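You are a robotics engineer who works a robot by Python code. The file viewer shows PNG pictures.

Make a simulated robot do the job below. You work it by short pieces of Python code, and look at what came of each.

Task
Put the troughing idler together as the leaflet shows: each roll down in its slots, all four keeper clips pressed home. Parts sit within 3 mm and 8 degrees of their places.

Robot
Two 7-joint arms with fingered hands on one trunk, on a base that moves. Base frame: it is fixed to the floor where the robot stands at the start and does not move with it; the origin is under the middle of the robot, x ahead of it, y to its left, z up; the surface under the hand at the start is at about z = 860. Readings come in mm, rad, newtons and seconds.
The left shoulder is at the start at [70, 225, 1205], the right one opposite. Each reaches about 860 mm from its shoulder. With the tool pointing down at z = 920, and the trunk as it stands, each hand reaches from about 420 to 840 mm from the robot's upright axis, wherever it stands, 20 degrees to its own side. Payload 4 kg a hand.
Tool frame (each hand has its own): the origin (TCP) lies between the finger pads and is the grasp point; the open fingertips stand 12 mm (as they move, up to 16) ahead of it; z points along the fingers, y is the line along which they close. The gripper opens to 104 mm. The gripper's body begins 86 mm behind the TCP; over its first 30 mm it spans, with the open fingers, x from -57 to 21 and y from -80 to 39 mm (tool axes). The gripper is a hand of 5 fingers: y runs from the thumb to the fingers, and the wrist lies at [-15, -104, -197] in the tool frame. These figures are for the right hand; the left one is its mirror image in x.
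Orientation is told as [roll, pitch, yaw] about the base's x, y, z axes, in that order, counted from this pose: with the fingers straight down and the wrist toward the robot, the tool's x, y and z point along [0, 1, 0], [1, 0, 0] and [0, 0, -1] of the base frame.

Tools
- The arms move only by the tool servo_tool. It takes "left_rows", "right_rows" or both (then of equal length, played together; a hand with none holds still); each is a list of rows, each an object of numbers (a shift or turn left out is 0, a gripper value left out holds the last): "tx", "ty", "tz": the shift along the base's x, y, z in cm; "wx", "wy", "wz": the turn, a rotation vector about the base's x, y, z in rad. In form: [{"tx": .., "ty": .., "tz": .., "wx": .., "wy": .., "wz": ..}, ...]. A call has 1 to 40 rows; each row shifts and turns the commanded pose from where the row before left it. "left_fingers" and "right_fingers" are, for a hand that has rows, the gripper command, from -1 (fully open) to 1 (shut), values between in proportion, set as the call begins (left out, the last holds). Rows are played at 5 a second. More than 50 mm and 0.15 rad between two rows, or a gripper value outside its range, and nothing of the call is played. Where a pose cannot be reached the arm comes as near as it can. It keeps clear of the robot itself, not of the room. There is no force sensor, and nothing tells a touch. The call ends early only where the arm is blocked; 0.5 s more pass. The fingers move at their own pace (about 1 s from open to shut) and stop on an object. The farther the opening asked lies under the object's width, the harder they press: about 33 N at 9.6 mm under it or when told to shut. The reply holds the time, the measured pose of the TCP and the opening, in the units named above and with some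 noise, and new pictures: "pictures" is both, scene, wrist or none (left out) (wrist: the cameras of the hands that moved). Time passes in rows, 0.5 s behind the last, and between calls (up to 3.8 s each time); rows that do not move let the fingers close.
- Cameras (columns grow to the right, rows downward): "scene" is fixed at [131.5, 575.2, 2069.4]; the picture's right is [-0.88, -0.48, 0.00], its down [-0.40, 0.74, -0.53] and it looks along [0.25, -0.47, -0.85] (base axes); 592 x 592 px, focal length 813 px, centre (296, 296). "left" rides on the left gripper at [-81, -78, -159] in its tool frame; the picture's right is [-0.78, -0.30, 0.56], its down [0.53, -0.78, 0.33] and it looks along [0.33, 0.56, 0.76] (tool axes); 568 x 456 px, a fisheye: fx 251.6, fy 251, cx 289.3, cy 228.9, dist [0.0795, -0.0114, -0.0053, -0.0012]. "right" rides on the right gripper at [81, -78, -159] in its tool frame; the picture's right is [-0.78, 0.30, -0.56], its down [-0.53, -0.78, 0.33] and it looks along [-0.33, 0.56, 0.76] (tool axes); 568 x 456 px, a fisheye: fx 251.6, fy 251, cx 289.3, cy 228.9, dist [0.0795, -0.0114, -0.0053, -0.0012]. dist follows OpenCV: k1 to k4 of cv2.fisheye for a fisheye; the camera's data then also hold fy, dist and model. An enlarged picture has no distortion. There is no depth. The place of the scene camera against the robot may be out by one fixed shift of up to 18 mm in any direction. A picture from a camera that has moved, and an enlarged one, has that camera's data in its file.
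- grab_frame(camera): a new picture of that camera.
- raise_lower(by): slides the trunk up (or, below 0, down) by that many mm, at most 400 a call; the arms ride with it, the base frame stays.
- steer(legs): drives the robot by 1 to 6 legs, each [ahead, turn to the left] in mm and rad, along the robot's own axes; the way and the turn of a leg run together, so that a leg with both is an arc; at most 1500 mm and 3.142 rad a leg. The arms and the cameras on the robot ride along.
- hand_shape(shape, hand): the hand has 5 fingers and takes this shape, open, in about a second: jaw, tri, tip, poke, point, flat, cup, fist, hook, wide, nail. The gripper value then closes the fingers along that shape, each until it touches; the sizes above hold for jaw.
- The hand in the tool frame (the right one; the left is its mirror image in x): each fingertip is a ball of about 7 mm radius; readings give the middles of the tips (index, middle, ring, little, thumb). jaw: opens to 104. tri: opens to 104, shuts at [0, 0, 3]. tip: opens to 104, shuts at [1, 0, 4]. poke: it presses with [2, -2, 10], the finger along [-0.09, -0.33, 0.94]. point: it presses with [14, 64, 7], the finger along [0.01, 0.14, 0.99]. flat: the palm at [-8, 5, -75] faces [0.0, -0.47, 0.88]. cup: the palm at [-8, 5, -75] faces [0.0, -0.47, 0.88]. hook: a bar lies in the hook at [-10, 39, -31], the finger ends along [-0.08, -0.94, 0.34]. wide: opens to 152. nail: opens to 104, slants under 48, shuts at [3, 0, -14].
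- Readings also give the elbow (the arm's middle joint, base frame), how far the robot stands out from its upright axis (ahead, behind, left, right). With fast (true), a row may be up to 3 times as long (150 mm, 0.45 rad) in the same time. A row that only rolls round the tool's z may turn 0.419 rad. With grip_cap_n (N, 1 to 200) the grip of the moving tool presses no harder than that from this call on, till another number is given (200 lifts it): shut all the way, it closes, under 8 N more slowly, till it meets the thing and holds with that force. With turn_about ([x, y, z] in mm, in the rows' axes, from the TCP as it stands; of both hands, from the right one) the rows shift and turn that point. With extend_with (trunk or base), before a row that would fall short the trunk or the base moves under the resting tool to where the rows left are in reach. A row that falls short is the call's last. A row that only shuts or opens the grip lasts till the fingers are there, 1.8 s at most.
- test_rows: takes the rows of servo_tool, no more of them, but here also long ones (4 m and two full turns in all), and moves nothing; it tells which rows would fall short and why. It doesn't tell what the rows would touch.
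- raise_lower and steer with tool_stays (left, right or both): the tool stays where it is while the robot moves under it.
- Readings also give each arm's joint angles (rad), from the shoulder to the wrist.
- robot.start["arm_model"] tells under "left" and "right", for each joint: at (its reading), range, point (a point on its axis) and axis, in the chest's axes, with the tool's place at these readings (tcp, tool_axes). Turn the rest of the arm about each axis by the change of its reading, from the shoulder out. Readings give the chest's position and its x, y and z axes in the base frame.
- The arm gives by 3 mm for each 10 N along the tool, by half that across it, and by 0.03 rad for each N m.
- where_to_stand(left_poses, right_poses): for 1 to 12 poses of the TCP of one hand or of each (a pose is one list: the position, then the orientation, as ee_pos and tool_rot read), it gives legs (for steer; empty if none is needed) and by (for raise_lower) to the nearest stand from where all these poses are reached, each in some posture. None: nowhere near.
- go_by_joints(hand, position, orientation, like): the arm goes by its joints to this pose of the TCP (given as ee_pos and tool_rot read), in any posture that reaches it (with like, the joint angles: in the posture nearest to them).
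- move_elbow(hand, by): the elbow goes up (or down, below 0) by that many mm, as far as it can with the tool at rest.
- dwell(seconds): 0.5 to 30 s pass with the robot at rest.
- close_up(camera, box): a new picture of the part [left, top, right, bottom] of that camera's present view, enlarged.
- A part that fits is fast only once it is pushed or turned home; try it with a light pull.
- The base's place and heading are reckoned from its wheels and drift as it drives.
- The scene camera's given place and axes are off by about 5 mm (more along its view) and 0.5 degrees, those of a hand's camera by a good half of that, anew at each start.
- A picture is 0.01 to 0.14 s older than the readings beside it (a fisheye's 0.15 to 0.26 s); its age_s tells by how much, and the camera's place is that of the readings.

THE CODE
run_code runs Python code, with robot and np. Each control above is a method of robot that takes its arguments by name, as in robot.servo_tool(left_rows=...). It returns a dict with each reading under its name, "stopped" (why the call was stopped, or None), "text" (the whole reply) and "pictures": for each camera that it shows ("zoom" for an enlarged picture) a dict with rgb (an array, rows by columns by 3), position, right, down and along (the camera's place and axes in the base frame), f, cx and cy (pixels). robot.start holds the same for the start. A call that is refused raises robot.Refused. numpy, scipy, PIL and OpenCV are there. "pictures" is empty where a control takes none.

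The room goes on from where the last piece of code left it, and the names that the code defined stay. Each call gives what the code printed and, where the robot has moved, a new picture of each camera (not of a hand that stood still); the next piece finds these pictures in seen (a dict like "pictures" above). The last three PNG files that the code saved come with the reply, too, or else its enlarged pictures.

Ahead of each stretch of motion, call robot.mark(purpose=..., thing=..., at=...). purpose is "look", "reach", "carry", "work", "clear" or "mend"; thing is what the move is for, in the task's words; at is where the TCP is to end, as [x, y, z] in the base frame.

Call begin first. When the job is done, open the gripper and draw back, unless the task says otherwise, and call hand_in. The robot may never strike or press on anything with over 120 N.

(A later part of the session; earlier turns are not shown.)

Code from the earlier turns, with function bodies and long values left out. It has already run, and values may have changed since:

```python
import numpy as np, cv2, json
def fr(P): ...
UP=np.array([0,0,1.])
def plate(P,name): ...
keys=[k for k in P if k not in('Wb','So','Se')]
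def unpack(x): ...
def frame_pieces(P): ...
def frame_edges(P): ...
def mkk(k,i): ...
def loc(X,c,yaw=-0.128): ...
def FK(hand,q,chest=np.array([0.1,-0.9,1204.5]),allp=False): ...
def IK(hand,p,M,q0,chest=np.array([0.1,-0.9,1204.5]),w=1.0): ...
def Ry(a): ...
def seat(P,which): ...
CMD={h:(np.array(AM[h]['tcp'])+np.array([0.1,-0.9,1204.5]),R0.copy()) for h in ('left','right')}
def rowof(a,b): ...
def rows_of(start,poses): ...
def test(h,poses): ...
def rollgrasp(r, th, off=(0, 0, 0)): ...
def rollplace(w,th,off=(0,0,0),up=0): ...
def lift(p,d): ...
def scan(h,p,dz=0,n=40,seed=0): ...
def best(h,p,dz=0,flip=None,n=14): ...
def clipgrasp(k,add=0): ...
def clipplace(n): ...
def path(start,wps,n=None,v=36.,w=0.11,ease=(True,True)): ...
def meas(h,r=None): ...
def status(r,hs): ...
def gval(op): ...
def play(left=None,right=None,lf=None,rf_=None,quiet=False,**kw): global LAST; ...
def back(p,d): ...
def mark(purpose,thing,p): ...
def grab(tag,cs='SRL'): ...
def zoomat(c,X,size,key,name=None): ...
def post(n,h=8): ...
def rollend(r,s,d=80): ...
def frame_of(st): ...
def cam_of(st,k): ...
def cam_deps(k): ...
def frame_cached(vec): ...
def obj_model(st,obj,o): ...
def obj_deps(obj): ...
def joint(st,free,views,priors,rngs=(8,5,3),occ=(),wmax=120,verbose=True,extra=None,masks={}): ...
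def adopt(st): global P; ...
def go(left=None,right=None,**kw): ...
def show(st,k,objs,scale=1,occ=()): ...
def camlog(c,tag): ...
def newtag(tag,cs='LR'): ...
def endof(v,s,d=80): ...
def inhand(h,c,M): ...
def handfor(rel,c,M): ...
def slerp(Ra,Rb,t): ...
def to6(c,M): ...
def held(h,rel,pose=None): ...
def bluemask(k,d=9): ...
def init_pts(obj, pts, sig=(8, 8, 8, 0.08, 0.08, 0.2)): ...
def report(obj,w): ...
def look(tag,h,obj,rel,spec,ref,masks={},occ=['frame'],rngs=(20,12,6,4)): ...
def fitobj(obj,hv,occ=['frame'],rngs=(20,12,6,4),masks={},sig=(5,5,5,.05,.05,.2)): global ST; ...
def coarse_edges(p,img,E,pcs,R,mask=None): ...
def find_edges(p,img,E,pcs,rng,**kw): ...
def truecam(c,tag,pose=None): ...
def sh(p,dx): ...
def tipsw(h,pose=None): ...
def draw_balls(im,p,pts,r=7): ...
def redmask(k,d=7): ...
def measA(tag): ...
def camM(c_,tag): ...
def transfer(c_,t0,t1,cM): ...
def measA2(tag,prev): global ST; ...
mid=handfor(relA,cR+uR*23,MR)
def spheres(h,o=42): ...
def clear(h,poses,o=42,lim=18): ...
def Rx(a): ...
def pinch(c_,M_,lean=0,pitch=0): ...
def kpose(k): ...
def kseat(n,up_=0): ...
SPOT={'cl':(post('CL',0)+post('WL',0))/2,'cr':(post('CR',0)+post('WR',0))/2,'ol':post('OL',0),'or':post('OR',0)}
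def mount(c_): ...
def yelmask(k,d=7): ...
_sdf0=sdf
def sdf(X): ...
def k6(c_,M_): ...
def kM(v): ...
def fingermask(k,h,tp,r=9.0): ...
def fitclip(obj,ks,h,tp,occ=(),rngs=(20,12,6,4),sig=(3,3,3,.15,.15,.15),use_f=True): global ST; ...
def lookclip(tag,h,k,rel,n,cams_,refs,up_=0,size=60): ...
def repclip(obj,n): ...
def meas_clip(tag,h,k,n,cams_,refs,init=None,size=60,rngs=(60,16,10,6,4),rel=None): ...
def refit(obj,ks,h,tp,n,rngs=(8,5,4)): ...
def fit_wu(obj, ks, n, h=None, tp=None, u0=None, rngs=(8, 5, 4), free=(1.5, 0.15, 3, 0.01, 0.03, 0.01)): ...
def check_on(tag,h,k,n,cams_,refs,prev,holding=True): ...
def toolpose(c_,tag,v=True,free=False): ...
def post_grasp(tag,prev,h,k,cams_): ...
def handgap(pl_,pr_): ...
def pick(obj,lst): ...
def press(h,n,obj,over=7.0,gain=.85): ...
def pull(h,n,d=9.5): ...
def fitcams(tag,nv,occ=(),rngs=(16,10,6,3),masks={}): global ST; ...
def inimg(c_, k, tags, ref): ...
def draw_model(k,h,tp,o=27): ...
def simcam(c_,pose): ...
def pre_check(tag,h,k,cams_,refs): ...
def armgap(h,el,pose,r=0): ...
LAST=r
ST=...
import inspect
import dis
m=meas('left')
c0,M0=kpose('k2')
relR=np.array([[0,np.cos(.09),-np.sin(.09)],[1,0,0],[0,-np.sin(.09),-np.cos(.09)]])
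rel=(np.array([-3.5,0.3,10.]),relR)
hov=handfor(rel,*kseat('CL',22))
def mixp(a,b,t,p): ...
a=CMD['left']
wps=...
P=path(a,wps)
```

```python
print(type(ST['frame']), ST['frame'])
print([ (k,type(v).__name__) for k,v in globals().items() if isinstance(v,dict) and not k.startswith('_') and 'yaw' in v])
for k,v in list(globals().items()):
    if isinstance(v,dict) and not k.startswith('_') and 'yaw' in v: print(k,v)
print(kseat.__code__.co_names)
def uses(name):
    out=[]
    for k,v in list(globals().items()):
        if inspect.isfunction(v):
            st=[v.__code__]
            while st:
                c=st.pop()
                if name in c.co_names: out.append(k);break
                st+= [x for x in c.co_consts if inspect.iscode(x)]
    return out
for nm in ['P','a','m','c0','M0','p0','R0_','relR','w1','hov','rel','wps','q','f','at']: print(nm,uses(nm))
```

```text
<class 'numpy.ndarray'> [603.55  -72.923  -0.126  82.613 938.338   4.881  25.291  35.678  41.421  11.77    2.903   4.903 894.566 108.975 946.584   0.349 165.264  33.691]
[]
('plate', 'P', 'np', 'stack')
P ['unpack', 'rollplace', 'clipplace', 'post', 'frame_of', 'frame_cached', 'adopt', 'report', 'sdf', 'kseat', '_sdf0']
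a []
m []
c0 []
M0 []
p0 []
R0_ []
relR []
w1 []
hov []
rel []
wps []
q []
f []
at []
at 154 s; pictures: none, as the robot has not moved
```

```python
dis.dis(unpack); dis.dis(adopt); dis.dis(frame_of); dis.dis(frame_cached); dis.dis(plate); dis.dis(kseat)
```

```text
LOAD_GLOBAL              1 (tuple + NULL)
              LOAD_FAST                0 (vec)
              CALL                     1
              STORE_FAST               1 (t)

 16           LOAD_FAST                1 (t)
              LOAD_GLOBAL              2 (_fc)
              CONTAINS_OP              1
              POP_JUMP_IF_FALSE      113 (to L2)

 17           LOAD_GLOBAL              5 (len + NULL)
              LOAD_GLOBAL              2 (_fc)
              CALL                     1
              LOAD_CONST               1 (200)
              COMPARE_OP             148 (bool(>))
              POP_JUMP_IF_FALSE       20 (to L1)
              LOAD_GLOBAL              2 (_fc)
              LOAD_ATTR                7 (clear + NULL|self)
              CALL                     0
              POP_TOP

 18   L1:     LOAD_GLOBAL              9 (dict + NULL)
              LOAD_GLOBAL             10 (P)
              CALL                     1
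              STORE_FAST_LOAD_FAST    34 (Q, Q)
              LOAD_ATTR               13 (update + NULL|self)
              LOAD_GLOBAL             15 (zip + NULL)
              LOAD_GLOBAL             16 (keys)
              LOAD_FAST                0 (vec)
              CALL                     2
              CALL                     1
              POP_TOP
              LOAD_GLOBAL             19 (frame_edges + NULL)
              LOAD_FAST                2 (Q)
              CALL                     1
              LOAD_GLOBAL             21 (frame_pieces + NULL)
              LOAD_FAST                2 (Q)
              CALL                     1
              BUILD_TUPLE              2
              LOAD_GLOBAL              2 (_fc)
              LOAD_FAST                1 (t)
              STORE_SUBSCR

 19   L2:     LOAD_GLOBAL              2 (_fc)
              LOAD_FAST                1 (t)
              BINARY_SUBSCR
              RETURN_VALUE
 12           RESUME                   0

 13           LOAD_GLOBAL              1 (fr + NULL)
              LOAD_FAST                0 (P)
              CALL                     1
              UNPACK_SEQUENCE          3
              STORE_FAST_STORE_FAST   35 (o, ew)
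              STORE_FAST_LOAD_FAST    65 (es, name)
              LOAD_CONST               1 (1)
              BINARY_SUBSCR
              LOAD_CONST               2 ('L')
              COMPARE_OP              88 (bool(==))
              POP_JUMP_IF_FALSE        2 (to L1)
              LOAD_CONST               1 (1)
              JUMP_FORWARD             1 (to L2)
      L1:     LOAD_CONST               3 (-1)
      L2:     STORE_FAST               5 (sg)

 14           LOAD_FAST                1 (name)
              LOAD_CONST               4 (0)
              BINARY_SUBSCR
              LOAD_CONST               5 ('C')
              COMPARE_OP              88 (bool(==))
              POP_JUMP_IF_FALSE       34 (to L3)
              LOAD_FAST_LOAD_FAST     36 (o, es)
              LOAD_FAST                5 (sg)
              BINARY_OP                5 (*)
              LOAD_FAST                0 (P)
              LOAD_CONST               6 ('Sc')
              BINARY_SUBSCR
              BINARY_OP                5 (*)
              BINARY_OP                0 (+)
              LOAD_GLOBAL              2 (UP)
              LOAD_FAST                0 (P)
              LOAD_CONST               7 ('Zs')
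              BINARY_SUBSCR
              BINARY_OP                5 (*)
              BINARY_OP                0 (+)
              LOAD_FAST                3 (ew)
              LOAD_GLOBAL              2 (UP)
              LOAD_FAST                4 (es)
              BUILD_TUPLE              4
              RETURN_VALUE

 15   L3:     LOAD_FAST                0 (P)
              LOAD_CONST               8 ('a')
              BINARY_SUBSCR
              STORE_FAST_LOAD_FAST   101 (a, sg)
              UNARY_NEGATIVE
              LOAD_GLOBAL              4 (np)
              LOAD_ATTR                7 (sin + NULL|self)
              LOAD_FAST                6 (a)
              CALL                     1
              BINARY_OP                5 (*)
              LOAD_FAST                4 (es)
              BINARY_OP                5 (*)
              LOAD_GLOBAL              4 (np)
              LOAD_ATTR                9 (cos + NULL|self)
              LOAD_FAST                6 (a)
              CALL                     1
              LOAD_GLOBAL              2 (UP)
              BINARY_OP                5 (*)
              BINARY_OP                0 (+)
              STORE_FAST               7 (up)
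              LOAD_GLOBAL              4 (np)
              LOAD_ATTR                9 (cos + NULL|self)
              LOAD_FAST                6 (a)
              CALL                     1
              LOAD_FAST                4 (es)
              BINARY_OP                5 (*)
              LOAD_FAST                5 (sg)
              LOAD_GLOBAL              4 (np)
              LOAD_ATTR                7 (sin + NULL|self)
              LOAD_FAST                6 (a)
              CALL                     1
              BINARY_OP                5 (*)
              LOAD_GLOBAL              2 (UP)
              BINARY_OP                5 (*)
              BINARY_OP                0 (+)
              STORE_FAST               8 (n)

 16           LOAD_FAST_LOAD_FAST     36 (o, es)
              LOAD_FAST                5 (sg)
              BINARY_OP                5 (*)
              LOAD_FAST                0 (P)
              LOAD_CONST               9 ('Sw')
              BINARY_SUBSCR
              BINARY_OP                5 (*)
              BINARY_OP                0 (+)
              LOAD_GLOBAL              2 (UP)
              LOAD_FAST                0 (P)
              LOAD_CONST              10 ('Zw')
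              BINARY_SUBSCR
              BINARY_OP                5 (*)
              BINARY_OP                0 (+)
              STORE_FAST               9 (c)

 17           LOAD_FAST                1 (name)
              LOAD_CONST               4 (0)
              BINARY_SUBSCR
              LOAD_CONST              11 ('O')
              COMPARE_OP              88 (bool(==))
              POP_JUMP_IF_FALSE       13 (to L4)
              LOAD_FAST_LOAD_FAST    149 (c, sg)
              LOAD_FAST                0 (P)
              LOAD_CONST              12 ('Lw')
              BINARY_SUBSCR
              BINARY_OP                5 (*)
              LOAD_FAST                8 (n)
              BINARY_OP                5 (*)
              BINARY_OP                0 (+)
              STORE_FAST               9 (c)

 18   L4:     LOAD_FAST_LOAD_FAST    147 (c, ew)
              LOAD_FAST_LOAD_FAST    120 (up, n)
              BUILD_TUPLE              4
              RETURN_VALUE
 44           RESUME                   0

 45           LOAD_GLOBAL              1 (plate + NULL)
              LOAD_GLOBAL              2 (P)
              LOAD_FAST                0 (n)
              CALL                     2
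              UNPACK_SEQUENCE          4
              STORE_FAST_STORE_FAST   35 (c_, ew)
              STORE_FAST_STORE_FAST   69 (up, nn)
              LOAD_FAST_LOAD_FAST     36 (c_, up)
              LOAD_GLOBAL              2 (P)
              LOAD_CONST               1 ('Hs')
              BINARY_SUBSCR
              LOAD_FAST                1 (up_)
              BINARY_OP                0 (+)
              BINARY_OP                5 (*)
              BINARY_OP                0 (+)
              LOAD_GLOBAL              4 (np)
              LOAD_ATTR                7 (stack + NULL|self)
              LOAD_FAST_LOAD_FAST     53 (ew, nn)
              LOAD_FAST                4 (up)
              BUILD_LIST               3
              LOAD_CONST               2 (1)
              CALL                     2
              BUILD_TUPLE              2
              RETURN_VALUE
at 154 s; pictures: none, as the robot has not moved
```

```python
print(keys, len(keys), len(ST['frame']))
import io,contextlib
for fn in [unpack,adopt,frame_of]:
    b=io.StringIO()
    with contextlib.redirect_stdout(b): dis.dis(fn)
    print(fn.__name__, ' '.join(l.split()[-1] for l in b.getvalue().splitlines() if l.strip())[:2500]); print()
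def strs(fn):
    st=[fn.__code__];o=set()
    while st:
        c=st.pop(); 
        for x in c.co_consts:
            if inspect.iscode(x): st.append(x)
            elif isinstance(x,str): o.add(x)
    return o
for fn in [frame_edges,frame_pieces,fr,plate,rollplace,clipplace,post,sdf,_sdf0,report]:
    print(fn.__name__,strs(fn))
import gc
cands=[o for o in gc.get_objects() if isinstance(o,dict) and 'yaw' in o and 'Sc' in o]
print(len(cands)); 
for c in cands[:3]: print(c)
```

```text
['fx', 'fy', 'yaw', 'Sc', 'Zs', 'T', 'Hs', 'Wt', 'Wp', 'Ws', 'cw', 'ch', 'Zb', 'Sw', 'Zw', 'a', 'Lw', 'Ho'] 18 18
unpack 0 NULL) (P) 1 Q) NULL|self) NULL) NULL) (keys) (x) (None) NULL) (keys) 1 BINARY_SLICE 2 1 1 POP_TOP (x) NULL) (keys) 1 (None) BINARY_SLICE NULL|self) (3) (6) 2 (c) (Q) NULL) NULL) ('SRL') (c) 2 1 2 RETURN_VALUE

adopt 0 NULL) (st) 1 (P) (RD) NULL|self) NULL) (dk) (st) ('RD') BINARY_SUBSCR 2 1 POP_TOP (RDK) NULL|self) (RD) 1 POP_TOP (3.9) (RDK) ('cf') STORE_SUBSCR ('SRL') GET_ITER L2) st) ('cam') (c) (+) BINARY_SUBSCR (CAM) (c) STORE_SUBSCR L1) END_FOR POP_TOP ('ABC') GET_ITER L4) (r_) NULL) r_) BINARY_SUBSCR 1 (ROLL) (r_) STORE_SUBSCR L3) END_FOR POP_TOP (CLIP) GET_ITER L6) st) (k) BINARY_SUBSCR (CLIP) (k) STORE_SUBSCR L5) END_FOR POP_TOP (None)

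frame_of 0 NULL) (P) 1 Q) NULL|self) NULL) (keys) (st) ('frame') BINARY_SUBSCR 2 1 POP_TOP (Q) RETURN_VALUE

frame_edges {'sb'}
frame_pieces set()
fr {'fy', 'fx', 'yaw'}
plate {'Zs', 'Sc', 'O', 'Zw', 'Lw', 'L', 'Sw', 'C', 'a'}
rollplace set()
clipplace {'Hs'}
post set()
sdf {'foot'}
sdf {'table', 'leaflet', 'Cs', 'beam'}
report {'deg; left end', 'rot', 'right end', 'centre (w,s,u)'}
0
at 154 s; pictures: none, as the robot has not moved
```

```python
P=dict(zip(keys,[float(x) for x in ST['frame']]))
print(P)
print(kseat('CL',0)[0],kseat('OL',0)[0])
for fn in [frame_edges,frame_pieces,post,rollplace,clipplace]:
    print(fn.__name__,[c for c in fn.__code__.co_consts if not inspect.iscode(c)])
try:
    frame_edges(P); frame_pieces(P); print('ok')
except Exception as e: print('ERR',repr(e))
PP=path(a,wps)
print(clear('left',PP,26))
```

```text
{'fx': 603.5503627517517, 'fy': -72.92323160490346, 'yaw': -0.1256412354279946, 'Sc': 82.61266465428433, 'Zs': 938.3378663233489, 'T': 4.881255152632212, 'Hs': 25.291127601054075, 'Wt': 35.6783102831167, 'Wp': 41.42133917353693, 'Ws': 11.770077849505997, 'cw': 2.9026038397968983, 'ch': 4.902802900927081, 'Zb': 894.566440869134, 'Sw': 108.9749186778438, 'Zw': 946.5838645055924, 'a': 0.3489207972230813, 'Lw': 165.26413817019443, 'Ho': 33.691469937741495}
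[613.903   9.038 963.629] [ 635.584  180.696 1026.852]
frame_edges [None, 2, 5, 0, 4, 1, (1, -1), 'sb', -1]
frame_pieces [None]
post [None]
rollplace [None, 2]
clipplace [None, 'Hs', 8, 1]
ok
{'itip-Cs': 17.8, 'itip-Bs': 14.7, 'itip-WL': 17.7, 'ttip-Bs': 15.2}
at 154 s; pictures: none, as the robot has not moved
```

```python
def clipgap(poses,rel):
    out=[]
    cs=np.array([[sx*15.5,sy*6.3,z] for sx in(-1,0,1) for sy in(-1,1) for z in(-17,2.5)])
    for p,R in poses:
        c=p+R@rel[0]; M=R@rel[1]
        d=sdf(c+cs@M.T)
        k=min(d,key=lambda k:np.min(d[k]))
        out.append((k,round(float(np.min(d[k])),1)))
    return out
print(clipgap(PP,rel))
```

```text
[('table', 2.5), ('table', 30.3), ('leaflet', 47.9), ('leaflet', 57.0), ('Bs', 56.6), ('Bs', 51.8), ('Bs', 45.6), ('Bs', 39.6), ('Bs', 34.0), ('Bs', 28.9), ('Bs', 24.5), ('Bs', 21.4), ('Bs', 17.6), ('Bs', 13.8), ('Bs', 12.1), ('Bs', 12.8), ('Cs', 13.3), ('Cs', 4.1), ('Cs', 2.2)]
at 154 s; pictures: none, as the robot has not moved
```

```python
hov=handfor(rel,*kseat('CL',31))
wps=[lift(a,105), mixp(a,hov,0.12,[712,30,1018]), mixp(a,hov,0.6,[660,18,1025]), mixp(a,hov,0.95,[hov[0][0]+4,hov[0][1],1018]), hov]
PP=path(a,wps)
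print(clipgap(PP,rel)[-5:])
PP=[lift(a,4)]+PP+[hov,hov]
mark('carry','keeper clip',hov)
r=go(left=PP)
print(r is not None and r['stopped'], meas('left')[0], LAST['left_opening'], LAST['left_elbow'], LAST['left_joint angles'])
print(armgap('left',LAST['left_elbow'],meas('left')))
```

```text
[('Bs', 13.5), ('Bs', 14.3), ('Bs', 16.0), ('Cs', 9.1), ('Cs', 4.7)]
left pos [ 613.6   11.1 1004.4] err [-0.554 -2.326  0.126] rot err [ 0.001  0.001 -0.   ] open 26.4 
   q [2.431, 0.311, -2.199, 1.801, 1.71, -0.843, 1.323] elbow [363.5, 310.7, 1295.1] 
   tips [[0.4, 20.5, 3.4], [7.9, -1.6, -58.8], [25.2, -3.8, -66.5], [37.3, -6.4, -70.4], [0.8, -19.7, 1.3]]
t 158.9 stopped None chest [73.4, -1.5, 1061.2]
None [ 613.6   11.1 1004.4] 26.4 [363.5, 310.7, 1295.1] [2.431, 0.311, -2.199, 1.801, 1.71, -0.843, 1.323]
{}
at 159 s; pictures: scene, left
```

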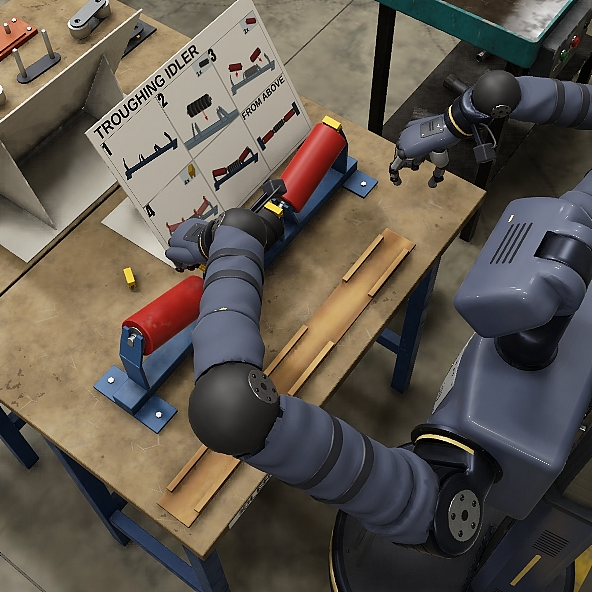

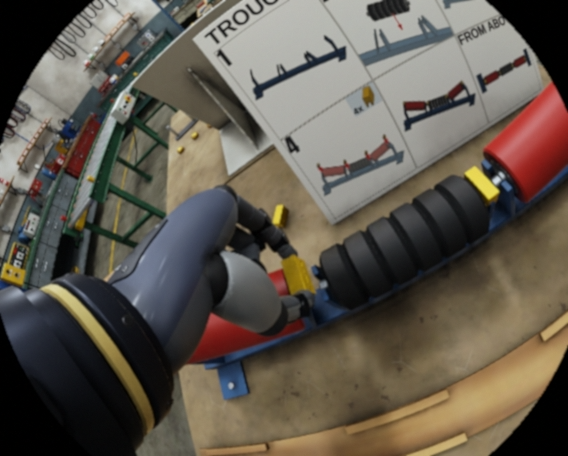

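```python
refsCL=[('L',SPOT['cl']-UP*15,75,'frame'),('L',SPOT['cr'],70,'frame'),('L',endof(ST['Cs'],1,40),70,'Cs'),('L',endof(ST['Cs'],-1,40),70,'Cs')]
print(SPOT, endof(ST['Cs'],1,40), endof(ST['Bs'],-1,50))
obj,ks,tp=meas_clip('50','left','k2','CL','LS',refsCL,rel=rel,rngs=(25,16,10,6,4))
```

```text
{'cl': array([615.554,  22.115, 942.461]), 'cr': array([ 591.546, -167.962,  942.461]), 'ol': array([ 636.668,  189.274, 1003.085]), 'or': array([ 570.433, -335.121, 1003.085])} [608.531 -33.49  945.704] [620.667  62.593 964.47 ]
{'L_50_r0:frame': (186, 0.66), 'L_50_r1:frame': (164, 0.54), 'L_50_r2:Cs': (230, 0.34), 'L_50_r3:Cs': (228, 0.51)}
{'nL50': array([-1.62 ,  1.71 ,  1.25 , -0.   , -0.   ,  0.001])}
L 50 true tool - cmd (tool axes) [-0.184 -1.092 -0.034] rot [0.    0.003 0.001] | meas - cmd [-2.379 -0.259  0.088]
{'L_50_k:k2_50': (59, 1.21), 'S_50_k:k2_50': (45, 0.8)}
sd [0.119 0.055 0.161 0.008 0.011 0.011]
clip (w,n,u) [ 1.177  0.028 29.648] rot [  3.901 -19.43    3.009] leg ends [array([18.875,  1.339, 26.298]), array([-10.506,   0.091,  15.877])]
tips in clip [[19.601593736924986, 3.563165844501647, 0.9220448964312623], [-17.540429944046963, 6.81966916867548, 16.103456654952716]] clip in tool [-3.203  2.574 11.366] [-19.569   8.828  -2.21 ]
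at 159 s; pictures: a.png
```

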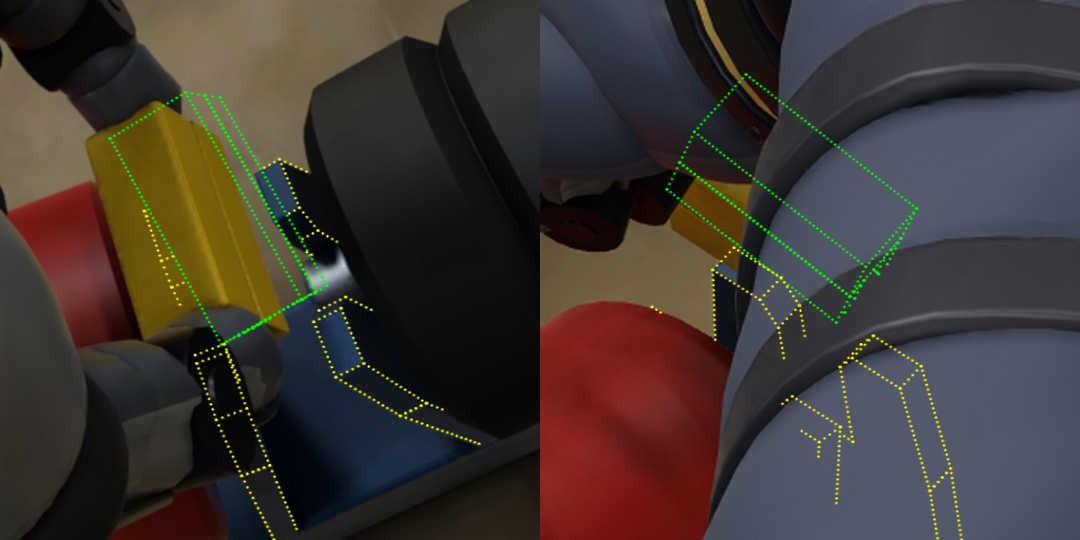

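```python
print(ks)
pick(obj,[('L_50_k',1,1,1,88,140),('L_50_k',1,-1,1,155,100),('L_50_k',-1,-1,1,222,305),('L_50_k',-1,-1,0,288,333),('L_50_k',1,-1,0,205,125)])
refit(obj,[k for k in ks if k.startswith('L')],'left',tp,'CL')
```

```text
['L_50_k', 'S_50_k']
{'L_50_k:k2_50': (170, 0.35)}
sd [0.4   0.286 0.921 0.007 0.032 0.011]
clip (w,n,u) [-0.455  5.185 32.218] rot [-0.333 -0.306 -1.388] leg ends [array([15.188,  4.754, 23.202]), array([-16.002,   5.51 ,  23.034])]
tips in clip [[19.6, -0.4, 4.9], [-20.6, -0.8, 7.2]] clip in tool [1.712 0.938 8.36 ] [-0.259  4.636  1.356]
at 159 s; pictures: a.png
```

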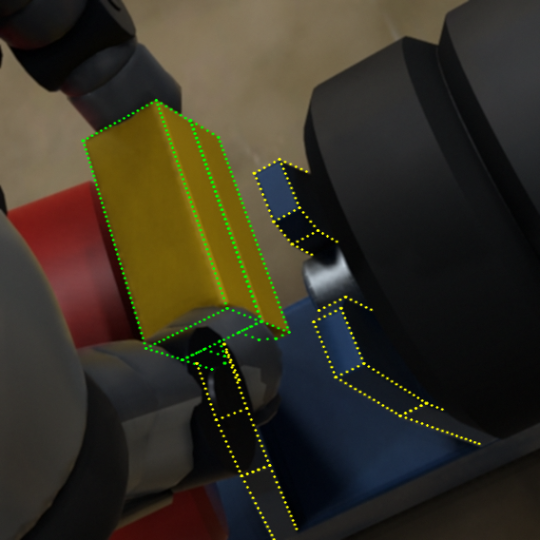

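```python
refit(obj,ks,'left',tp,'CL',rngs=(5,4))
cM=kM(ST[obj]) ; print(cM)
```

```text
{'L_50_k:k2_50': (169, 0.35), 'S_50_k:k2_50': (62, 0.66)}
sd [0.146 0.048 0.109 0.004 0.013 0.005]
clip (w,n,u) [-0.54   5.139 32.329] rot [-0.432 -0.015 -1.317] leg ends [array([15.058,  4.712, 23.235]), array([-16.134,   5.429,  23.224])]
tips in clip [[19.7, -0.4, 4.9], [-20.5, -0.8, 7.0]] clip in tool [1.656 0.853 8.253] [0.029 4.537 1.273]
(array([614.011,  14.204, 995.958]), array([[ 0.989,  0.148,  0.001],
       [-0.148,  0.989,  0.007],
       [ 0.   , -0.008,  1.   ]]))
at 159 s; pictures: a.png
```

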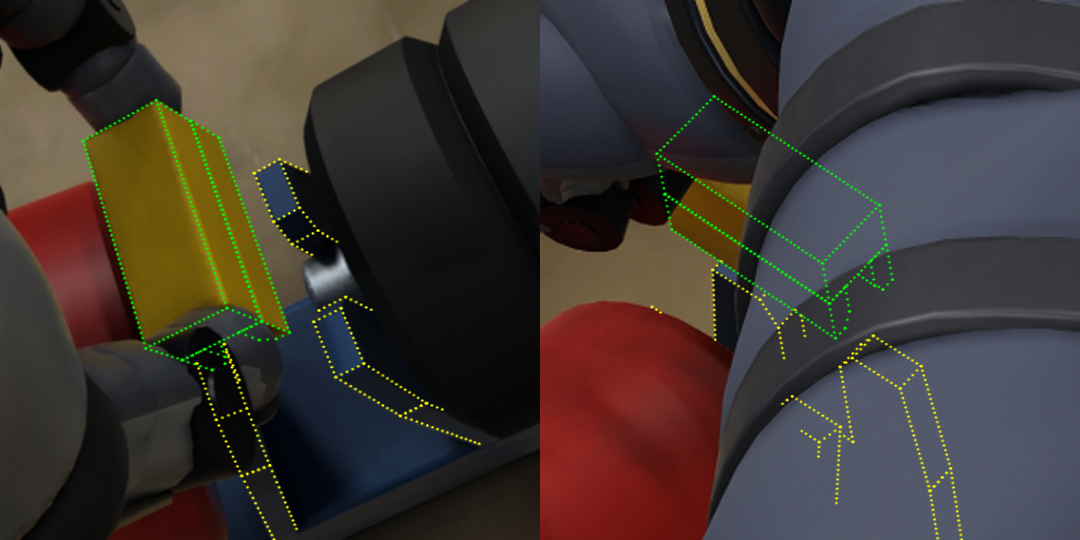

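```python
rel=inhand('left',*cM)
t1=handfor(rel,*kseat('CL',21)); t2=handfor(rel,*kseat('CL',11.5))
PP=[t1, handfor(rel,*kseat('CL',14)), t2,t2,t2]
print(clear('left',PP+[handfor(rel,*kseat('CL',0))],26))
mark('carry','keeper clip',t2)
r=go(left=PP)
ST['k2_g']=k6(*kseat('CL',11.5))
obj,ks,tp=meas_clip('51','left','k2','CL','LS',refsCL,init='g',rngs=(12,8,5,4))
```

```text
{'itip-Cs': 1.7, 'ttip-Cs': 1.1, 'itip-Bs': 17.0, 'itip-CL': -2.3, 'itip-WL': 9.3, 'ttip-Bs': 17.7, 'ttip-CL': -1.4, 'ttip-WL': 10.1, 'index-Cs': 5.5, 'thumb-Cs': 5.4, 'index-CL': 6.3, 'index-WL': 10.6, 'curl-Bs': 6.9, 'thumb-Bs': 14.9, 'thumb-WL': 10.7, 'index-Bs': 16.8, 'thumb-CL': 6.7}
left pos [612.2   7.2 982.2] err [-1.859 -1.001 -1.239] rot err [ 0.003  0.008 -0.003] open 26.4 
   q [2.409, 0.279, -2.22, 1.819, 1.658, -0.829, 1.407] elbow [367.3, 301.2, 1294.0] 
   tips [[0.4, 20.5, 3.4], [7.9, -1.6, -58.8], [25.2, -3.8, -66.5], [37.3, -6.4, -70.4], [0.8, -19.7, 1.3]]
t 160.0 stopped None chest [73.6, -1.2, 1061.2]
Traceback (most recent call last):
  File "code112", line 8, in <module>
    obj,ks,tp=meas_clip('51','left','k2','CL','LS',refsCL,init='g',rngs=(12,8,5,4))
              ~~~~~~~~~^^^^^^^^^^^^^^^^^^^^^^^^^^^^^^^^^^^^^^^^^^^^^^^^^^^^^^^^^^^^
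  File "code67", line 3, in meas_clip
    obj,ks,nv=lookclip(tag,h,k,rel,n,cams_,refs,size=size)
              ~~~~~~~~^^^^^^^^^^^^^^^^^^^^^^^^^^^^^^^^^^^^
  File "code66", line 10, in lookclip
    obj=f'{k}_{tag}'; ST[obj]=k6(*held(h,rel)); X=(ST[obj][:3]+kseat(n)[0])/2-UP*3; ks=[]; nv=[]
                                  ~~~~^^^^^^^
  File "code31", line 6, in held
    p,R=pose or CMD[h]; return p+R@rel[0],R@rel[1]
                                   ~~~^^^
TypeError: 'NoneType' object is not subscriptable
at 160 s; pictures: scene, left
```

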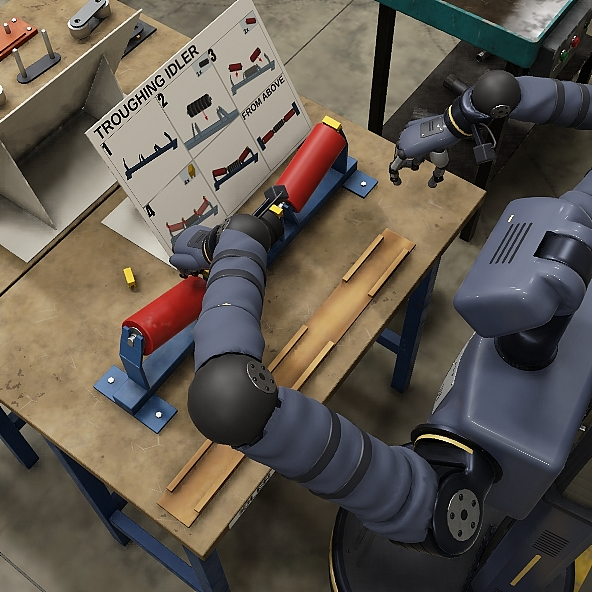

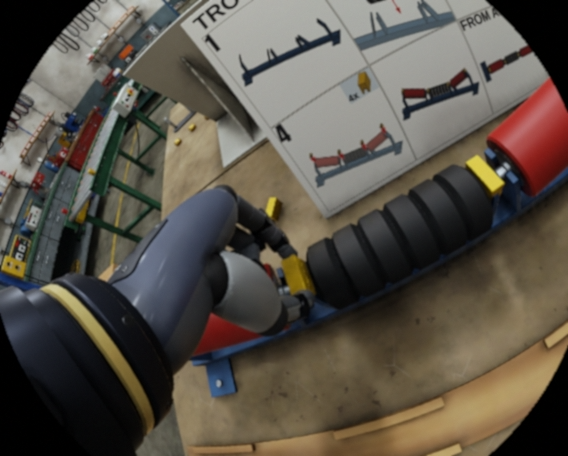

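```python
obj,ks,tp=meas_clip('52','left','k2','CL','LS',refsCL,init='g',rel=rel,rngs=(12,8,5,4))
```

```text
{'L_52_r0:frame': (179, 0.89), 'L_52_r1:frame': (152, 0.49), 'L_52_r2:Cs': (232, 0.38), 'L_52_r3:Cs': (225, 0.44)}
{'nL52': array([-0.652,  0.11 , -0.101, -0.   , -0.001, -0.001])}
L 52 true tool - cmd (tool axes) [ 1.021 -1.938  0.255] rot [ 0.004  0.002 -0.001] | meas - cmd [-1.08  -1.747  1.333]
Traceback (most recent call last):
  File "code67", line 7, in meas_clip
    if init is not None: ST[obj]=k6(*transfer(c_,init,tag,kM(ST[f'{k}_{init}'])))
                                     ~~~~~~~~^^^^^^^^^^^^^^^^^^^^^^^^^^^^^^^^^^^
  File "code51", line 5, in transfer
    p0,M0=camM(c_,t0); p1,M1=camM(c_,t1); return p1+M1@M0.T@(cM[0]-p0),M1@M0.T@cM[1]
          ~~~~^^^^^^^
  File "code51", line 3, in camM
    p=cam_of(ST,f'{c_}_{tag}_full'); return p['position'],np.stack([p['right'],p['down'],p['along']],1)
  File "code25", line 9, in cam_of
    return corr(Z[k],v)
                ~^^^
KeyError: 'L_g_full'
at 160 s; pictures: 736_zoom.png, 737_zoom.png, 738_zoom.png
```

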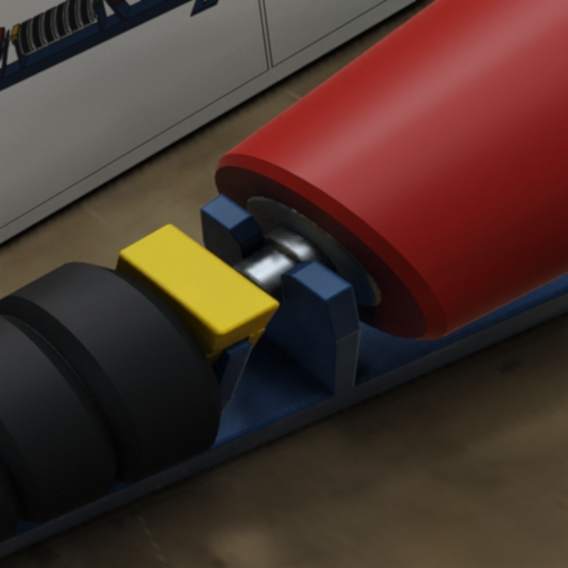

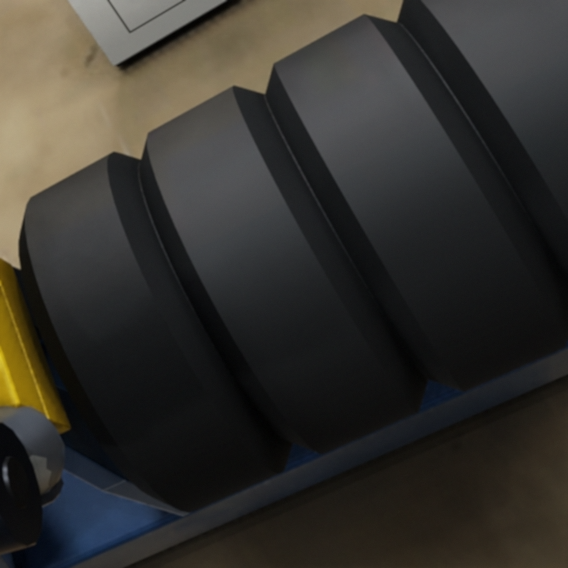

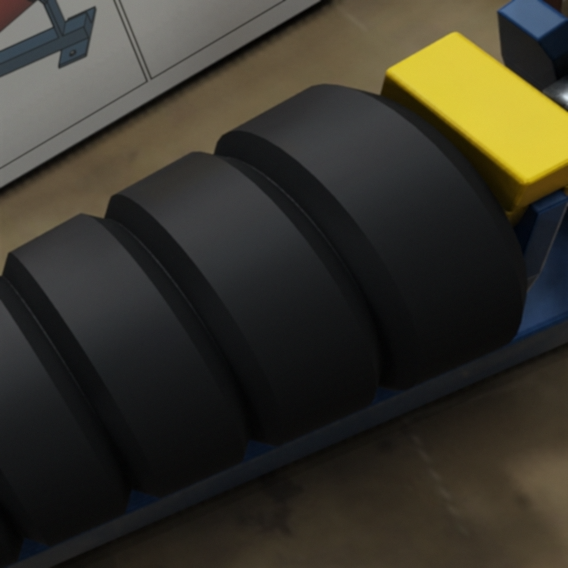

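```python
obj,ks,tp=meas_clip('53','left','k2','CL','LS',refsCL,init='50',rel=rel,rngs=(12,8,5,4))
```

```text
{'L_53_r0:frame': (180, 1.01), 'L_53_r1:frame': (152, 0.5), 'L_53_r2:Cs': (233, 0.37), 'L_53_r3:Cs': (226, 0.44)}
{'nL53': array([-0.669,  0.115, -0.093, -0.   , -0.   , -0.001])}
L 53 true tool - cmd (tool axes) [ 1.022 -1.927  0.26 ] rot [ 0.004  0.002 -0.   ] | meas - cmd [-1.08  -1.747  1.333]
{'L_53_k:k2_53': (165, 0.7), 'S_53_k:k2_53': (55, 0.42)}
sd [0.145 0.05  0.11  0.004 0.014 0.005]
clip (w,n,u) [-1.043  0.954 10.763] rot [ 0.783 -0.121 -0.053] leg ends [array([14.576,  1.063,  1.697]), array([-16.624,   1.093,   1.631])]
tips in clip [[19.841188069552103, -0.1258252396543851, 5.154014150891795], [-20.346721064440192, -0.49248893533989446, 7.479421034051807]] clip in tool [1.498 0.703 8.608] [-0.323  5.42   1.39 ]
at 160 s; pictures: a.png
```

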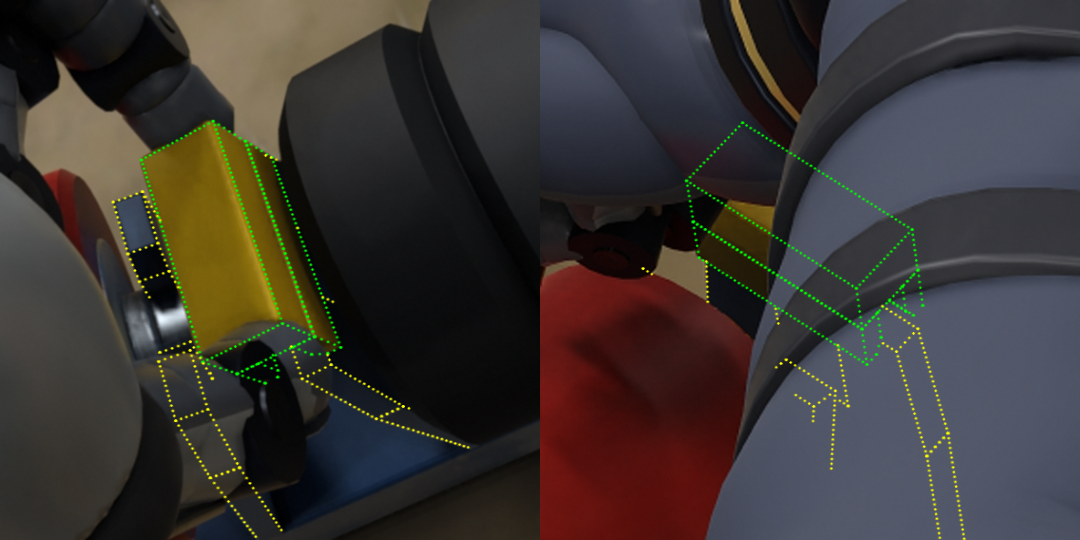

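```python
rel=inhand('left',*kM(ST[obj]))
def seatpose(n,u,rel,w=0.,nn=0.):
    c,M=kseat(n,u); return handfor(rel,c+M[:,0]*w+M[:,1]*nn,M)
PP=[seatpose('CL',u,rel,w=0.4) for u in (10.6,10.0,7,3,-1,-5,-8.5,-10.5,-10.5,-10.5,-10.5)]
mark('work','keeper clip',seatpose('CL',0,rel))
r=go(left=PP)
ST['k2_home']=k6(*kseat('CL',.3))
out=check_on('54','left','k2','CL','LS',refsCL,'home')
```

```text
left pos [614.2   9.4 970.6] err [-1.208  2.205  8.404] rot err [-0.006 -0.008  0.005] open 27.8 
   q [2.349, 0.305, -2.189, 1.831, 1.569, -0.845, 1.464] elbow [378.7, 308.1, 1279.5] 
   tips [[-2.9, 19.7, 4.5], [7.9, -1.6, -58.8], [25.2, -3.8, -66.5], [37.3, -6.4, -70.4], [-1.1, -21.4, 2.4]]
t 162.3 stopped None chest [71.5, 1.6, 1061.8]
{'L_54_r0:frame': (181, 0.57), 'L_54_r1:frame': (154, 0.56), 'L_54_r2:Cs': (233, 0.52), 'L_54_r3:Cs': (218, 0.52)}
{'nL54': array([-1.081, -0.398, -0.223, -0.   , -0.001, -0.001])}
L 54 true tool - cmd (tool axes) [ 1.745 -1.818 -8.702] rot [-0.007 -0.004 -0.006] | meas - cmd [ 1.255 -1.447 -8.56 ]
{'L_54_k': (64, 0.8), 'S_54_k': (6, 0.58)}
on plate CL : w,n,u [-0.29 -0.08  0.55] rot [ 0.7 -0.2  0.3]
at 162 s; pictures: scene, left, a.png
```

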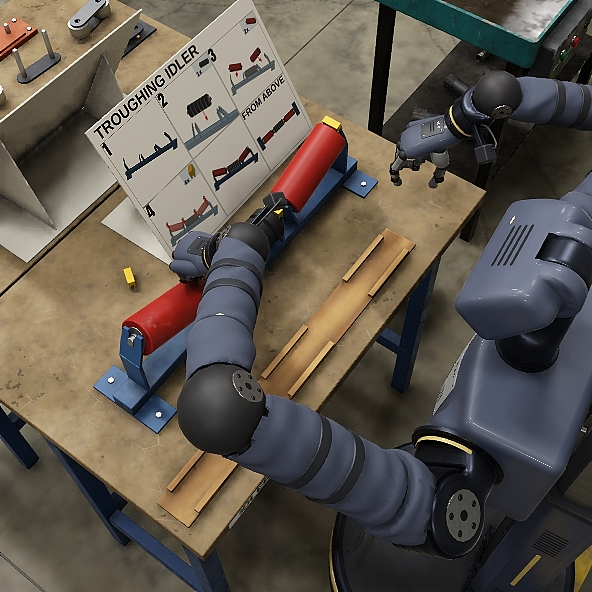

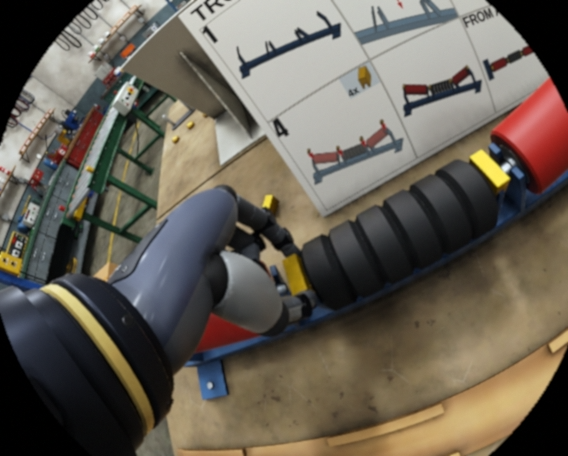

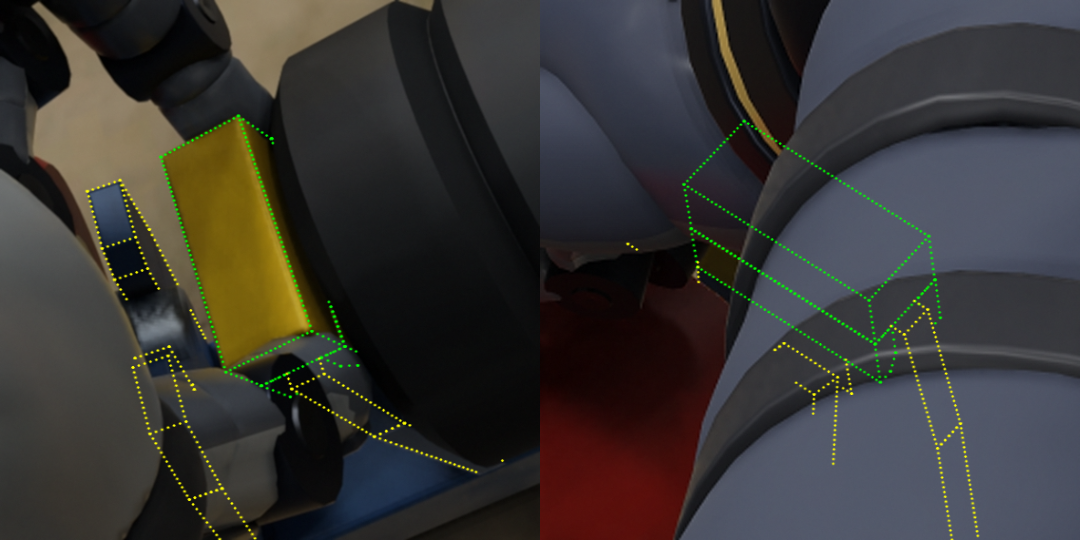

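```python
a=CMD['left']
PP=[lift(a,4.5),lift(a,9),lift(a,12),lift(a,12.5),lift(a,12.5),lift(a,12.5),lift(a,12.5)]
mark('work','keeper clip',PP[-1])
r=go(left=PP)
out=check_on('55','left','k2','CL','LS',refsCL,'home')
```

```text
left pos [615.1   7.1 974.6] err [-0.308 -0.095 -0.096] rot err [ 0.001  0.004 -0.002] open 26.0 
   q [2.349, 0.307, -2.176, 1.822, 1.593, -0.859, 1.433] elbow [378.7, 308.1, 1279.5] 
   tips [[-0.3, 19.7, 3.0], [7.9, -1.6, -58.8], [25.2, -3.8, -66.5], [37.3, -6.4, -70.4], [0.3, -21.9, 2.3]]
t 163.8 stopped None chest [74.0, 0.6, 1061.0]
{'L_55_r0:frame': (184, 0.67), 'L_55_r1:frame': (154, 0.46), 'L_55_r2:Cs': (221, 0.31), 'L_55_r3:Cs': (221, 0.41)}
{'nL55': array([-2.075, -0.433, -0.176, -0.001, -0.001, -0.001])}
L 55 true tool - cmd (tool axes) [ 0.727 -1.177  0.563] rot [ 0.002 -0.001  0.002] | meas - cmd [-0.116 -0.296  0.109]
{'L_55_k': (72, 0.6), 'S_55_k': (18, 0.41)}
on plate CL : w,n,u [ 0.52 -0.23  1.37] rot [ 0.8 -1.3  0. ]
at 164 s; pictures: scene, left, a.png
```

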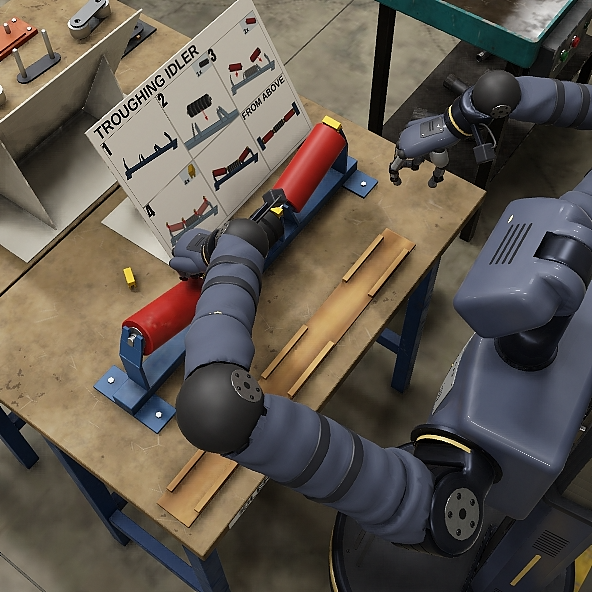

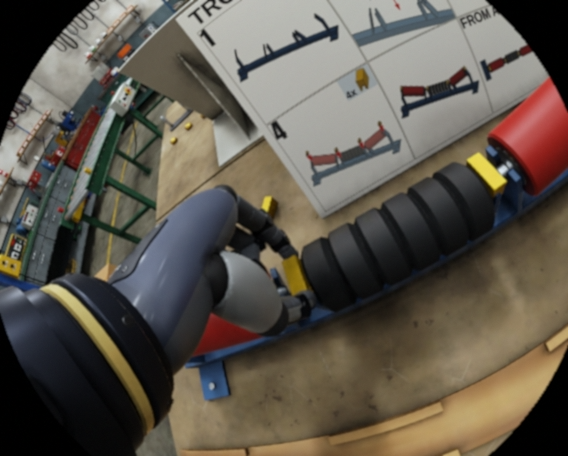

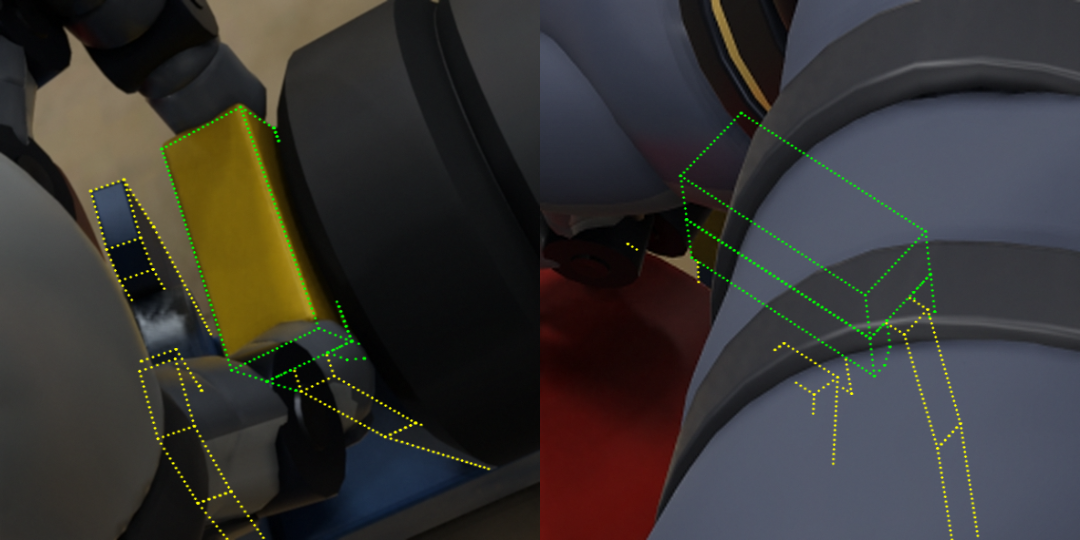

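```python
a=CMD['left']
PP=[lift(a,2.5),lift(a,3.2),lift(a,3.2),lift(a,3.2),lift(a,3.2)]
mark('work','keeper clip',PP[-1])
r=go(left=PP)
out=check_on('56','left','k2','CL','LS',refsCL,'55')
print(type(out), out if not isinstance(out,tuple) else [type(o) for o in out])
```

```text
left pos [614.1   6.4 977.8] err [-1.308 -0.795 -0.096] rot err [-0.001  0.002 -0.004] open 25.9 
   q [2.354, 0.311, -2.171, 1.822, 1.6, -0.864, 1.428] elbow [378.8, 307.9, 1279.0] 
   tips [[-0.3, 19.7, 3.0], [7.9, -1.6, -58.8], [25.2, -3.8, -66.5], [37.3, -6.4, -70.4], [-1.3, -20.7, 1.3]]
t 164.9 stopped None chest [74.2, 0.4, 1061.0]
{'L_56_r0:frame': (183, 0.67), 'L_56_r1:frame': (158, 0.52), 'L_56_r2:Cs': (232, 0.39), 'L_56_r3:Cs': (224, 0.34)}
{'nL56': array([-0.798, -0.107,  1.372, -0.   , -0.001, -0.002])}
L 56 true tool - cmd (tool axes) [ 0.568 -1.453  0.138] rot [ 0.001 -0.002  0.001] | meas - cmd [-0.91  -1.22   0.188]
{'L_56_k': (119, 0.37), 'S_56_k': (10, 0.95)}
on plate CL : w,n,u [ 0.85 -0.05  3.08] rot [ 0.1 -1.   0.3]
<class 'numpy.ndarray'> [ 0.852 -0.05   3.079  0.002 -0.018  0.006]
at 165 s; pictures: scene, left, a.png
```

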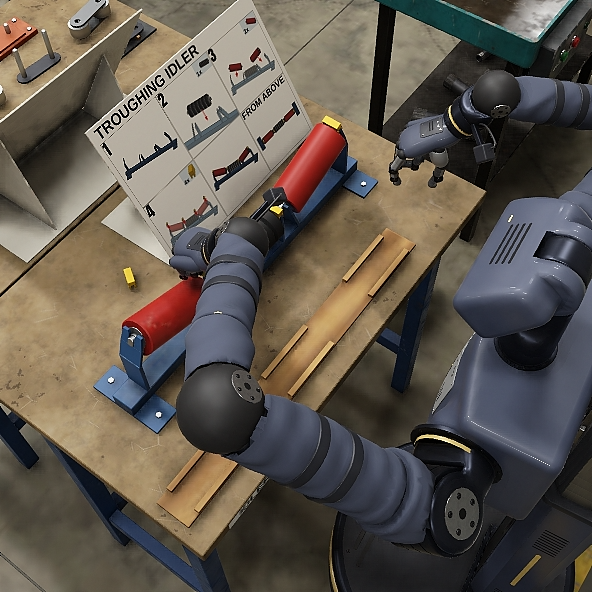

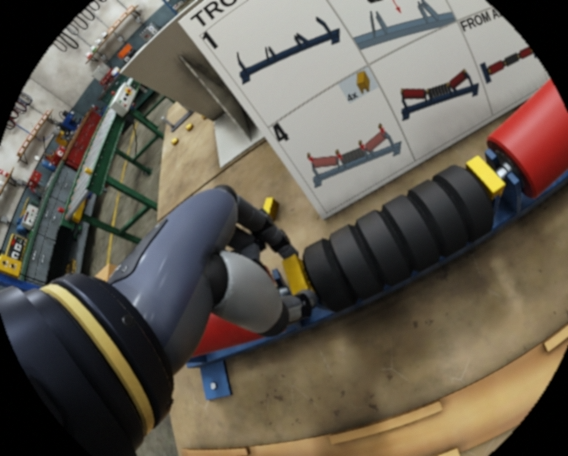

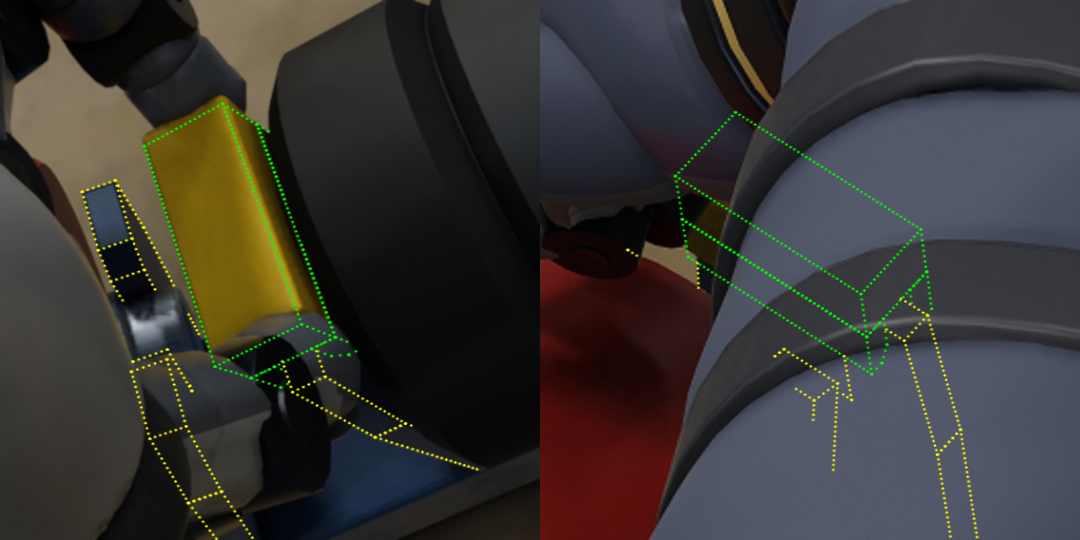

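```python
obj,ks,tp=meas_clip('57','left','k2','CL','LS',refsCL,init='53',rel=rel,rngs=(16,10,6,4),size=50)
```

```text
{'L_57_r0:frame': (180, 0.71), 'L_57_r1:frame': (158, 0.49), 'L_57_r2:Cs': (233, 0.38), 'L_57_r3:Cs': (223, 0.33)}
{'nL57': array([-0.79 , -0.13 ,  1.363, -0.   , -0.001, -0.002])}
L 57 true tool - cmd (tool axes) [ 0.565 -1.451  0.124] rot [ 0.001 -0.001  0.001] | meas - cmd [-0.91  -1.22   0.188]
{'L_57_k:k2_57': (137, 0.41), 'S_57_k:k2_57': (27, 0.52)}
sd [0.262 0.121 0.263 0.005 0.026 0.009]
clip (w,n,u) [ 1.686 -0.854  5.738] rot [2.435 3.229 2.116] leg ends [array([16.731,  0.117, -4.205]), array([-14.398,  -1.072,  -2.473])]
tips in clip [[17.91773638466345, -0.8272393461859182, 6.3706634275639615], [-22.528655385128825, -1.0579095017247047, 6.077092169055451]] clip in tool [1.048 1.464 8.287] [ 2.943  8.054 -0.948]
at 165 s; pictures: a.png
```

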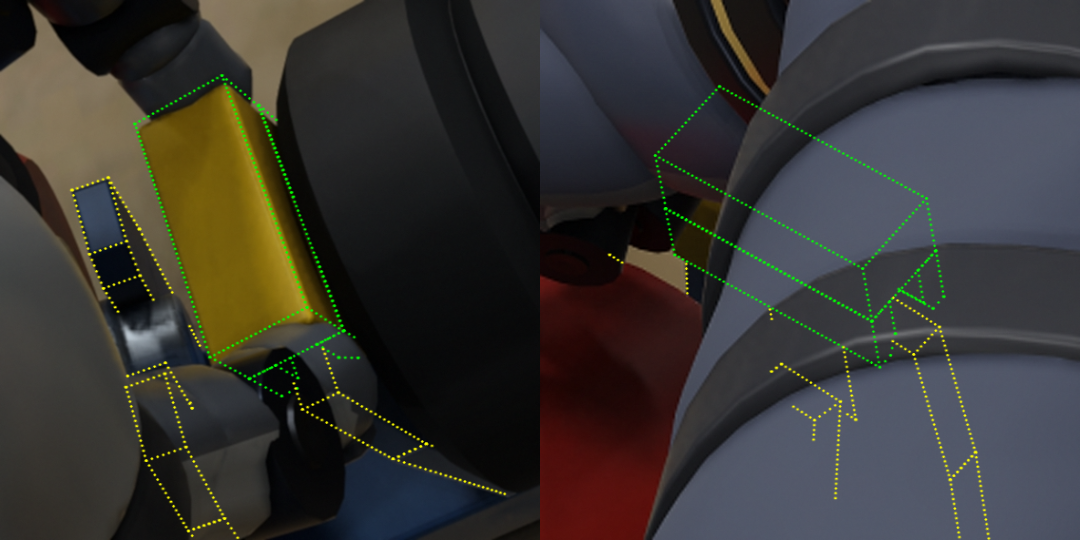

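```python
def tipsplate(tp,n,tips=None):
    c,M=kseat(n,0); T=np.array(tips if tips is not None else [LAST['left_fingertips'][0],LAST['left_fingertips'][4]])
    return ((tp[0]+T@tp[1].T-c)@M).round(2)
print(tipsplate(tp,'CL'))
tt=tipsplate(tp,'CL',[[.3,20.3,3.5],[.3,-20.3,3.5]]); print(tt)
c,M=kseat('CL',0)
d=M@(np.array([0,0,8.9])-tt.mean(0)); print(d)
a=CMD['left']; b=(a[0]+d,a[1])
mark('mend','keeper clip',b)
r=go(left=[b,b],lf=gval(37))
obj2='k2_58'
ST['k2_home']=k6(*kseat('CL',.3))
out=check_on('58','left','k2','CL','LS',refsCL,'home',holding=False)
```

```text
[[ 19.96  -1.26  11.06]
 [-20.41  -3.02  13.  ]]
[[ 20.54  -0.7   10.5 ]
 [-20.05  -1.63  10.66]]
[-0.097  1.187 -1.68 ]
left pos [614.1   7.4 975.9] err [-1.21  -0.982 -0.316] rot err [-0.002  0.003 -0.004] open 35.4 
   q [2.353, 0.312, -2.173, 1.822, 1.597, -0.86, 1.429] elbow [379.6, 310.0, 1280.1] 
   tips [[0.4, 24.3, 4.3], [7.9, -1.6, -58.8], [25.2, -3.8, -66.5], [37.3, -6.4, -70.4], [-0.4, -25.8, 3.0]]
t 165.8 stopped None chest [74.1, 0.1, 1061.0]
{'L_58_r0:frame': (189, 0.71), 'L_58_r1:frame': (155, 0.49), 'L_58_r2:Cs': (231, 0.38), 'L_58_r3:Cs': (222, 0.3)}
{'nL58': array([-0.329,  0.68 , -0.341,  0.   ,  0.   , -0.   ])}
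L 58 true tool - cmd (tool axes) [-0.227 -1.67  -0.648] rot [ 0.002 -0.001  0.001] | meas - cmd [-1.064 -1.104  0.423]
{'L_58_k': (138, 1.29), 'S_58_k': (26, 0.94)}
on plate CL : w,n,u [0.1  0.24 1.77] rot [ 1.2 -0.1  0.4]
at 166 s; pictures: scene, left, a.png
```

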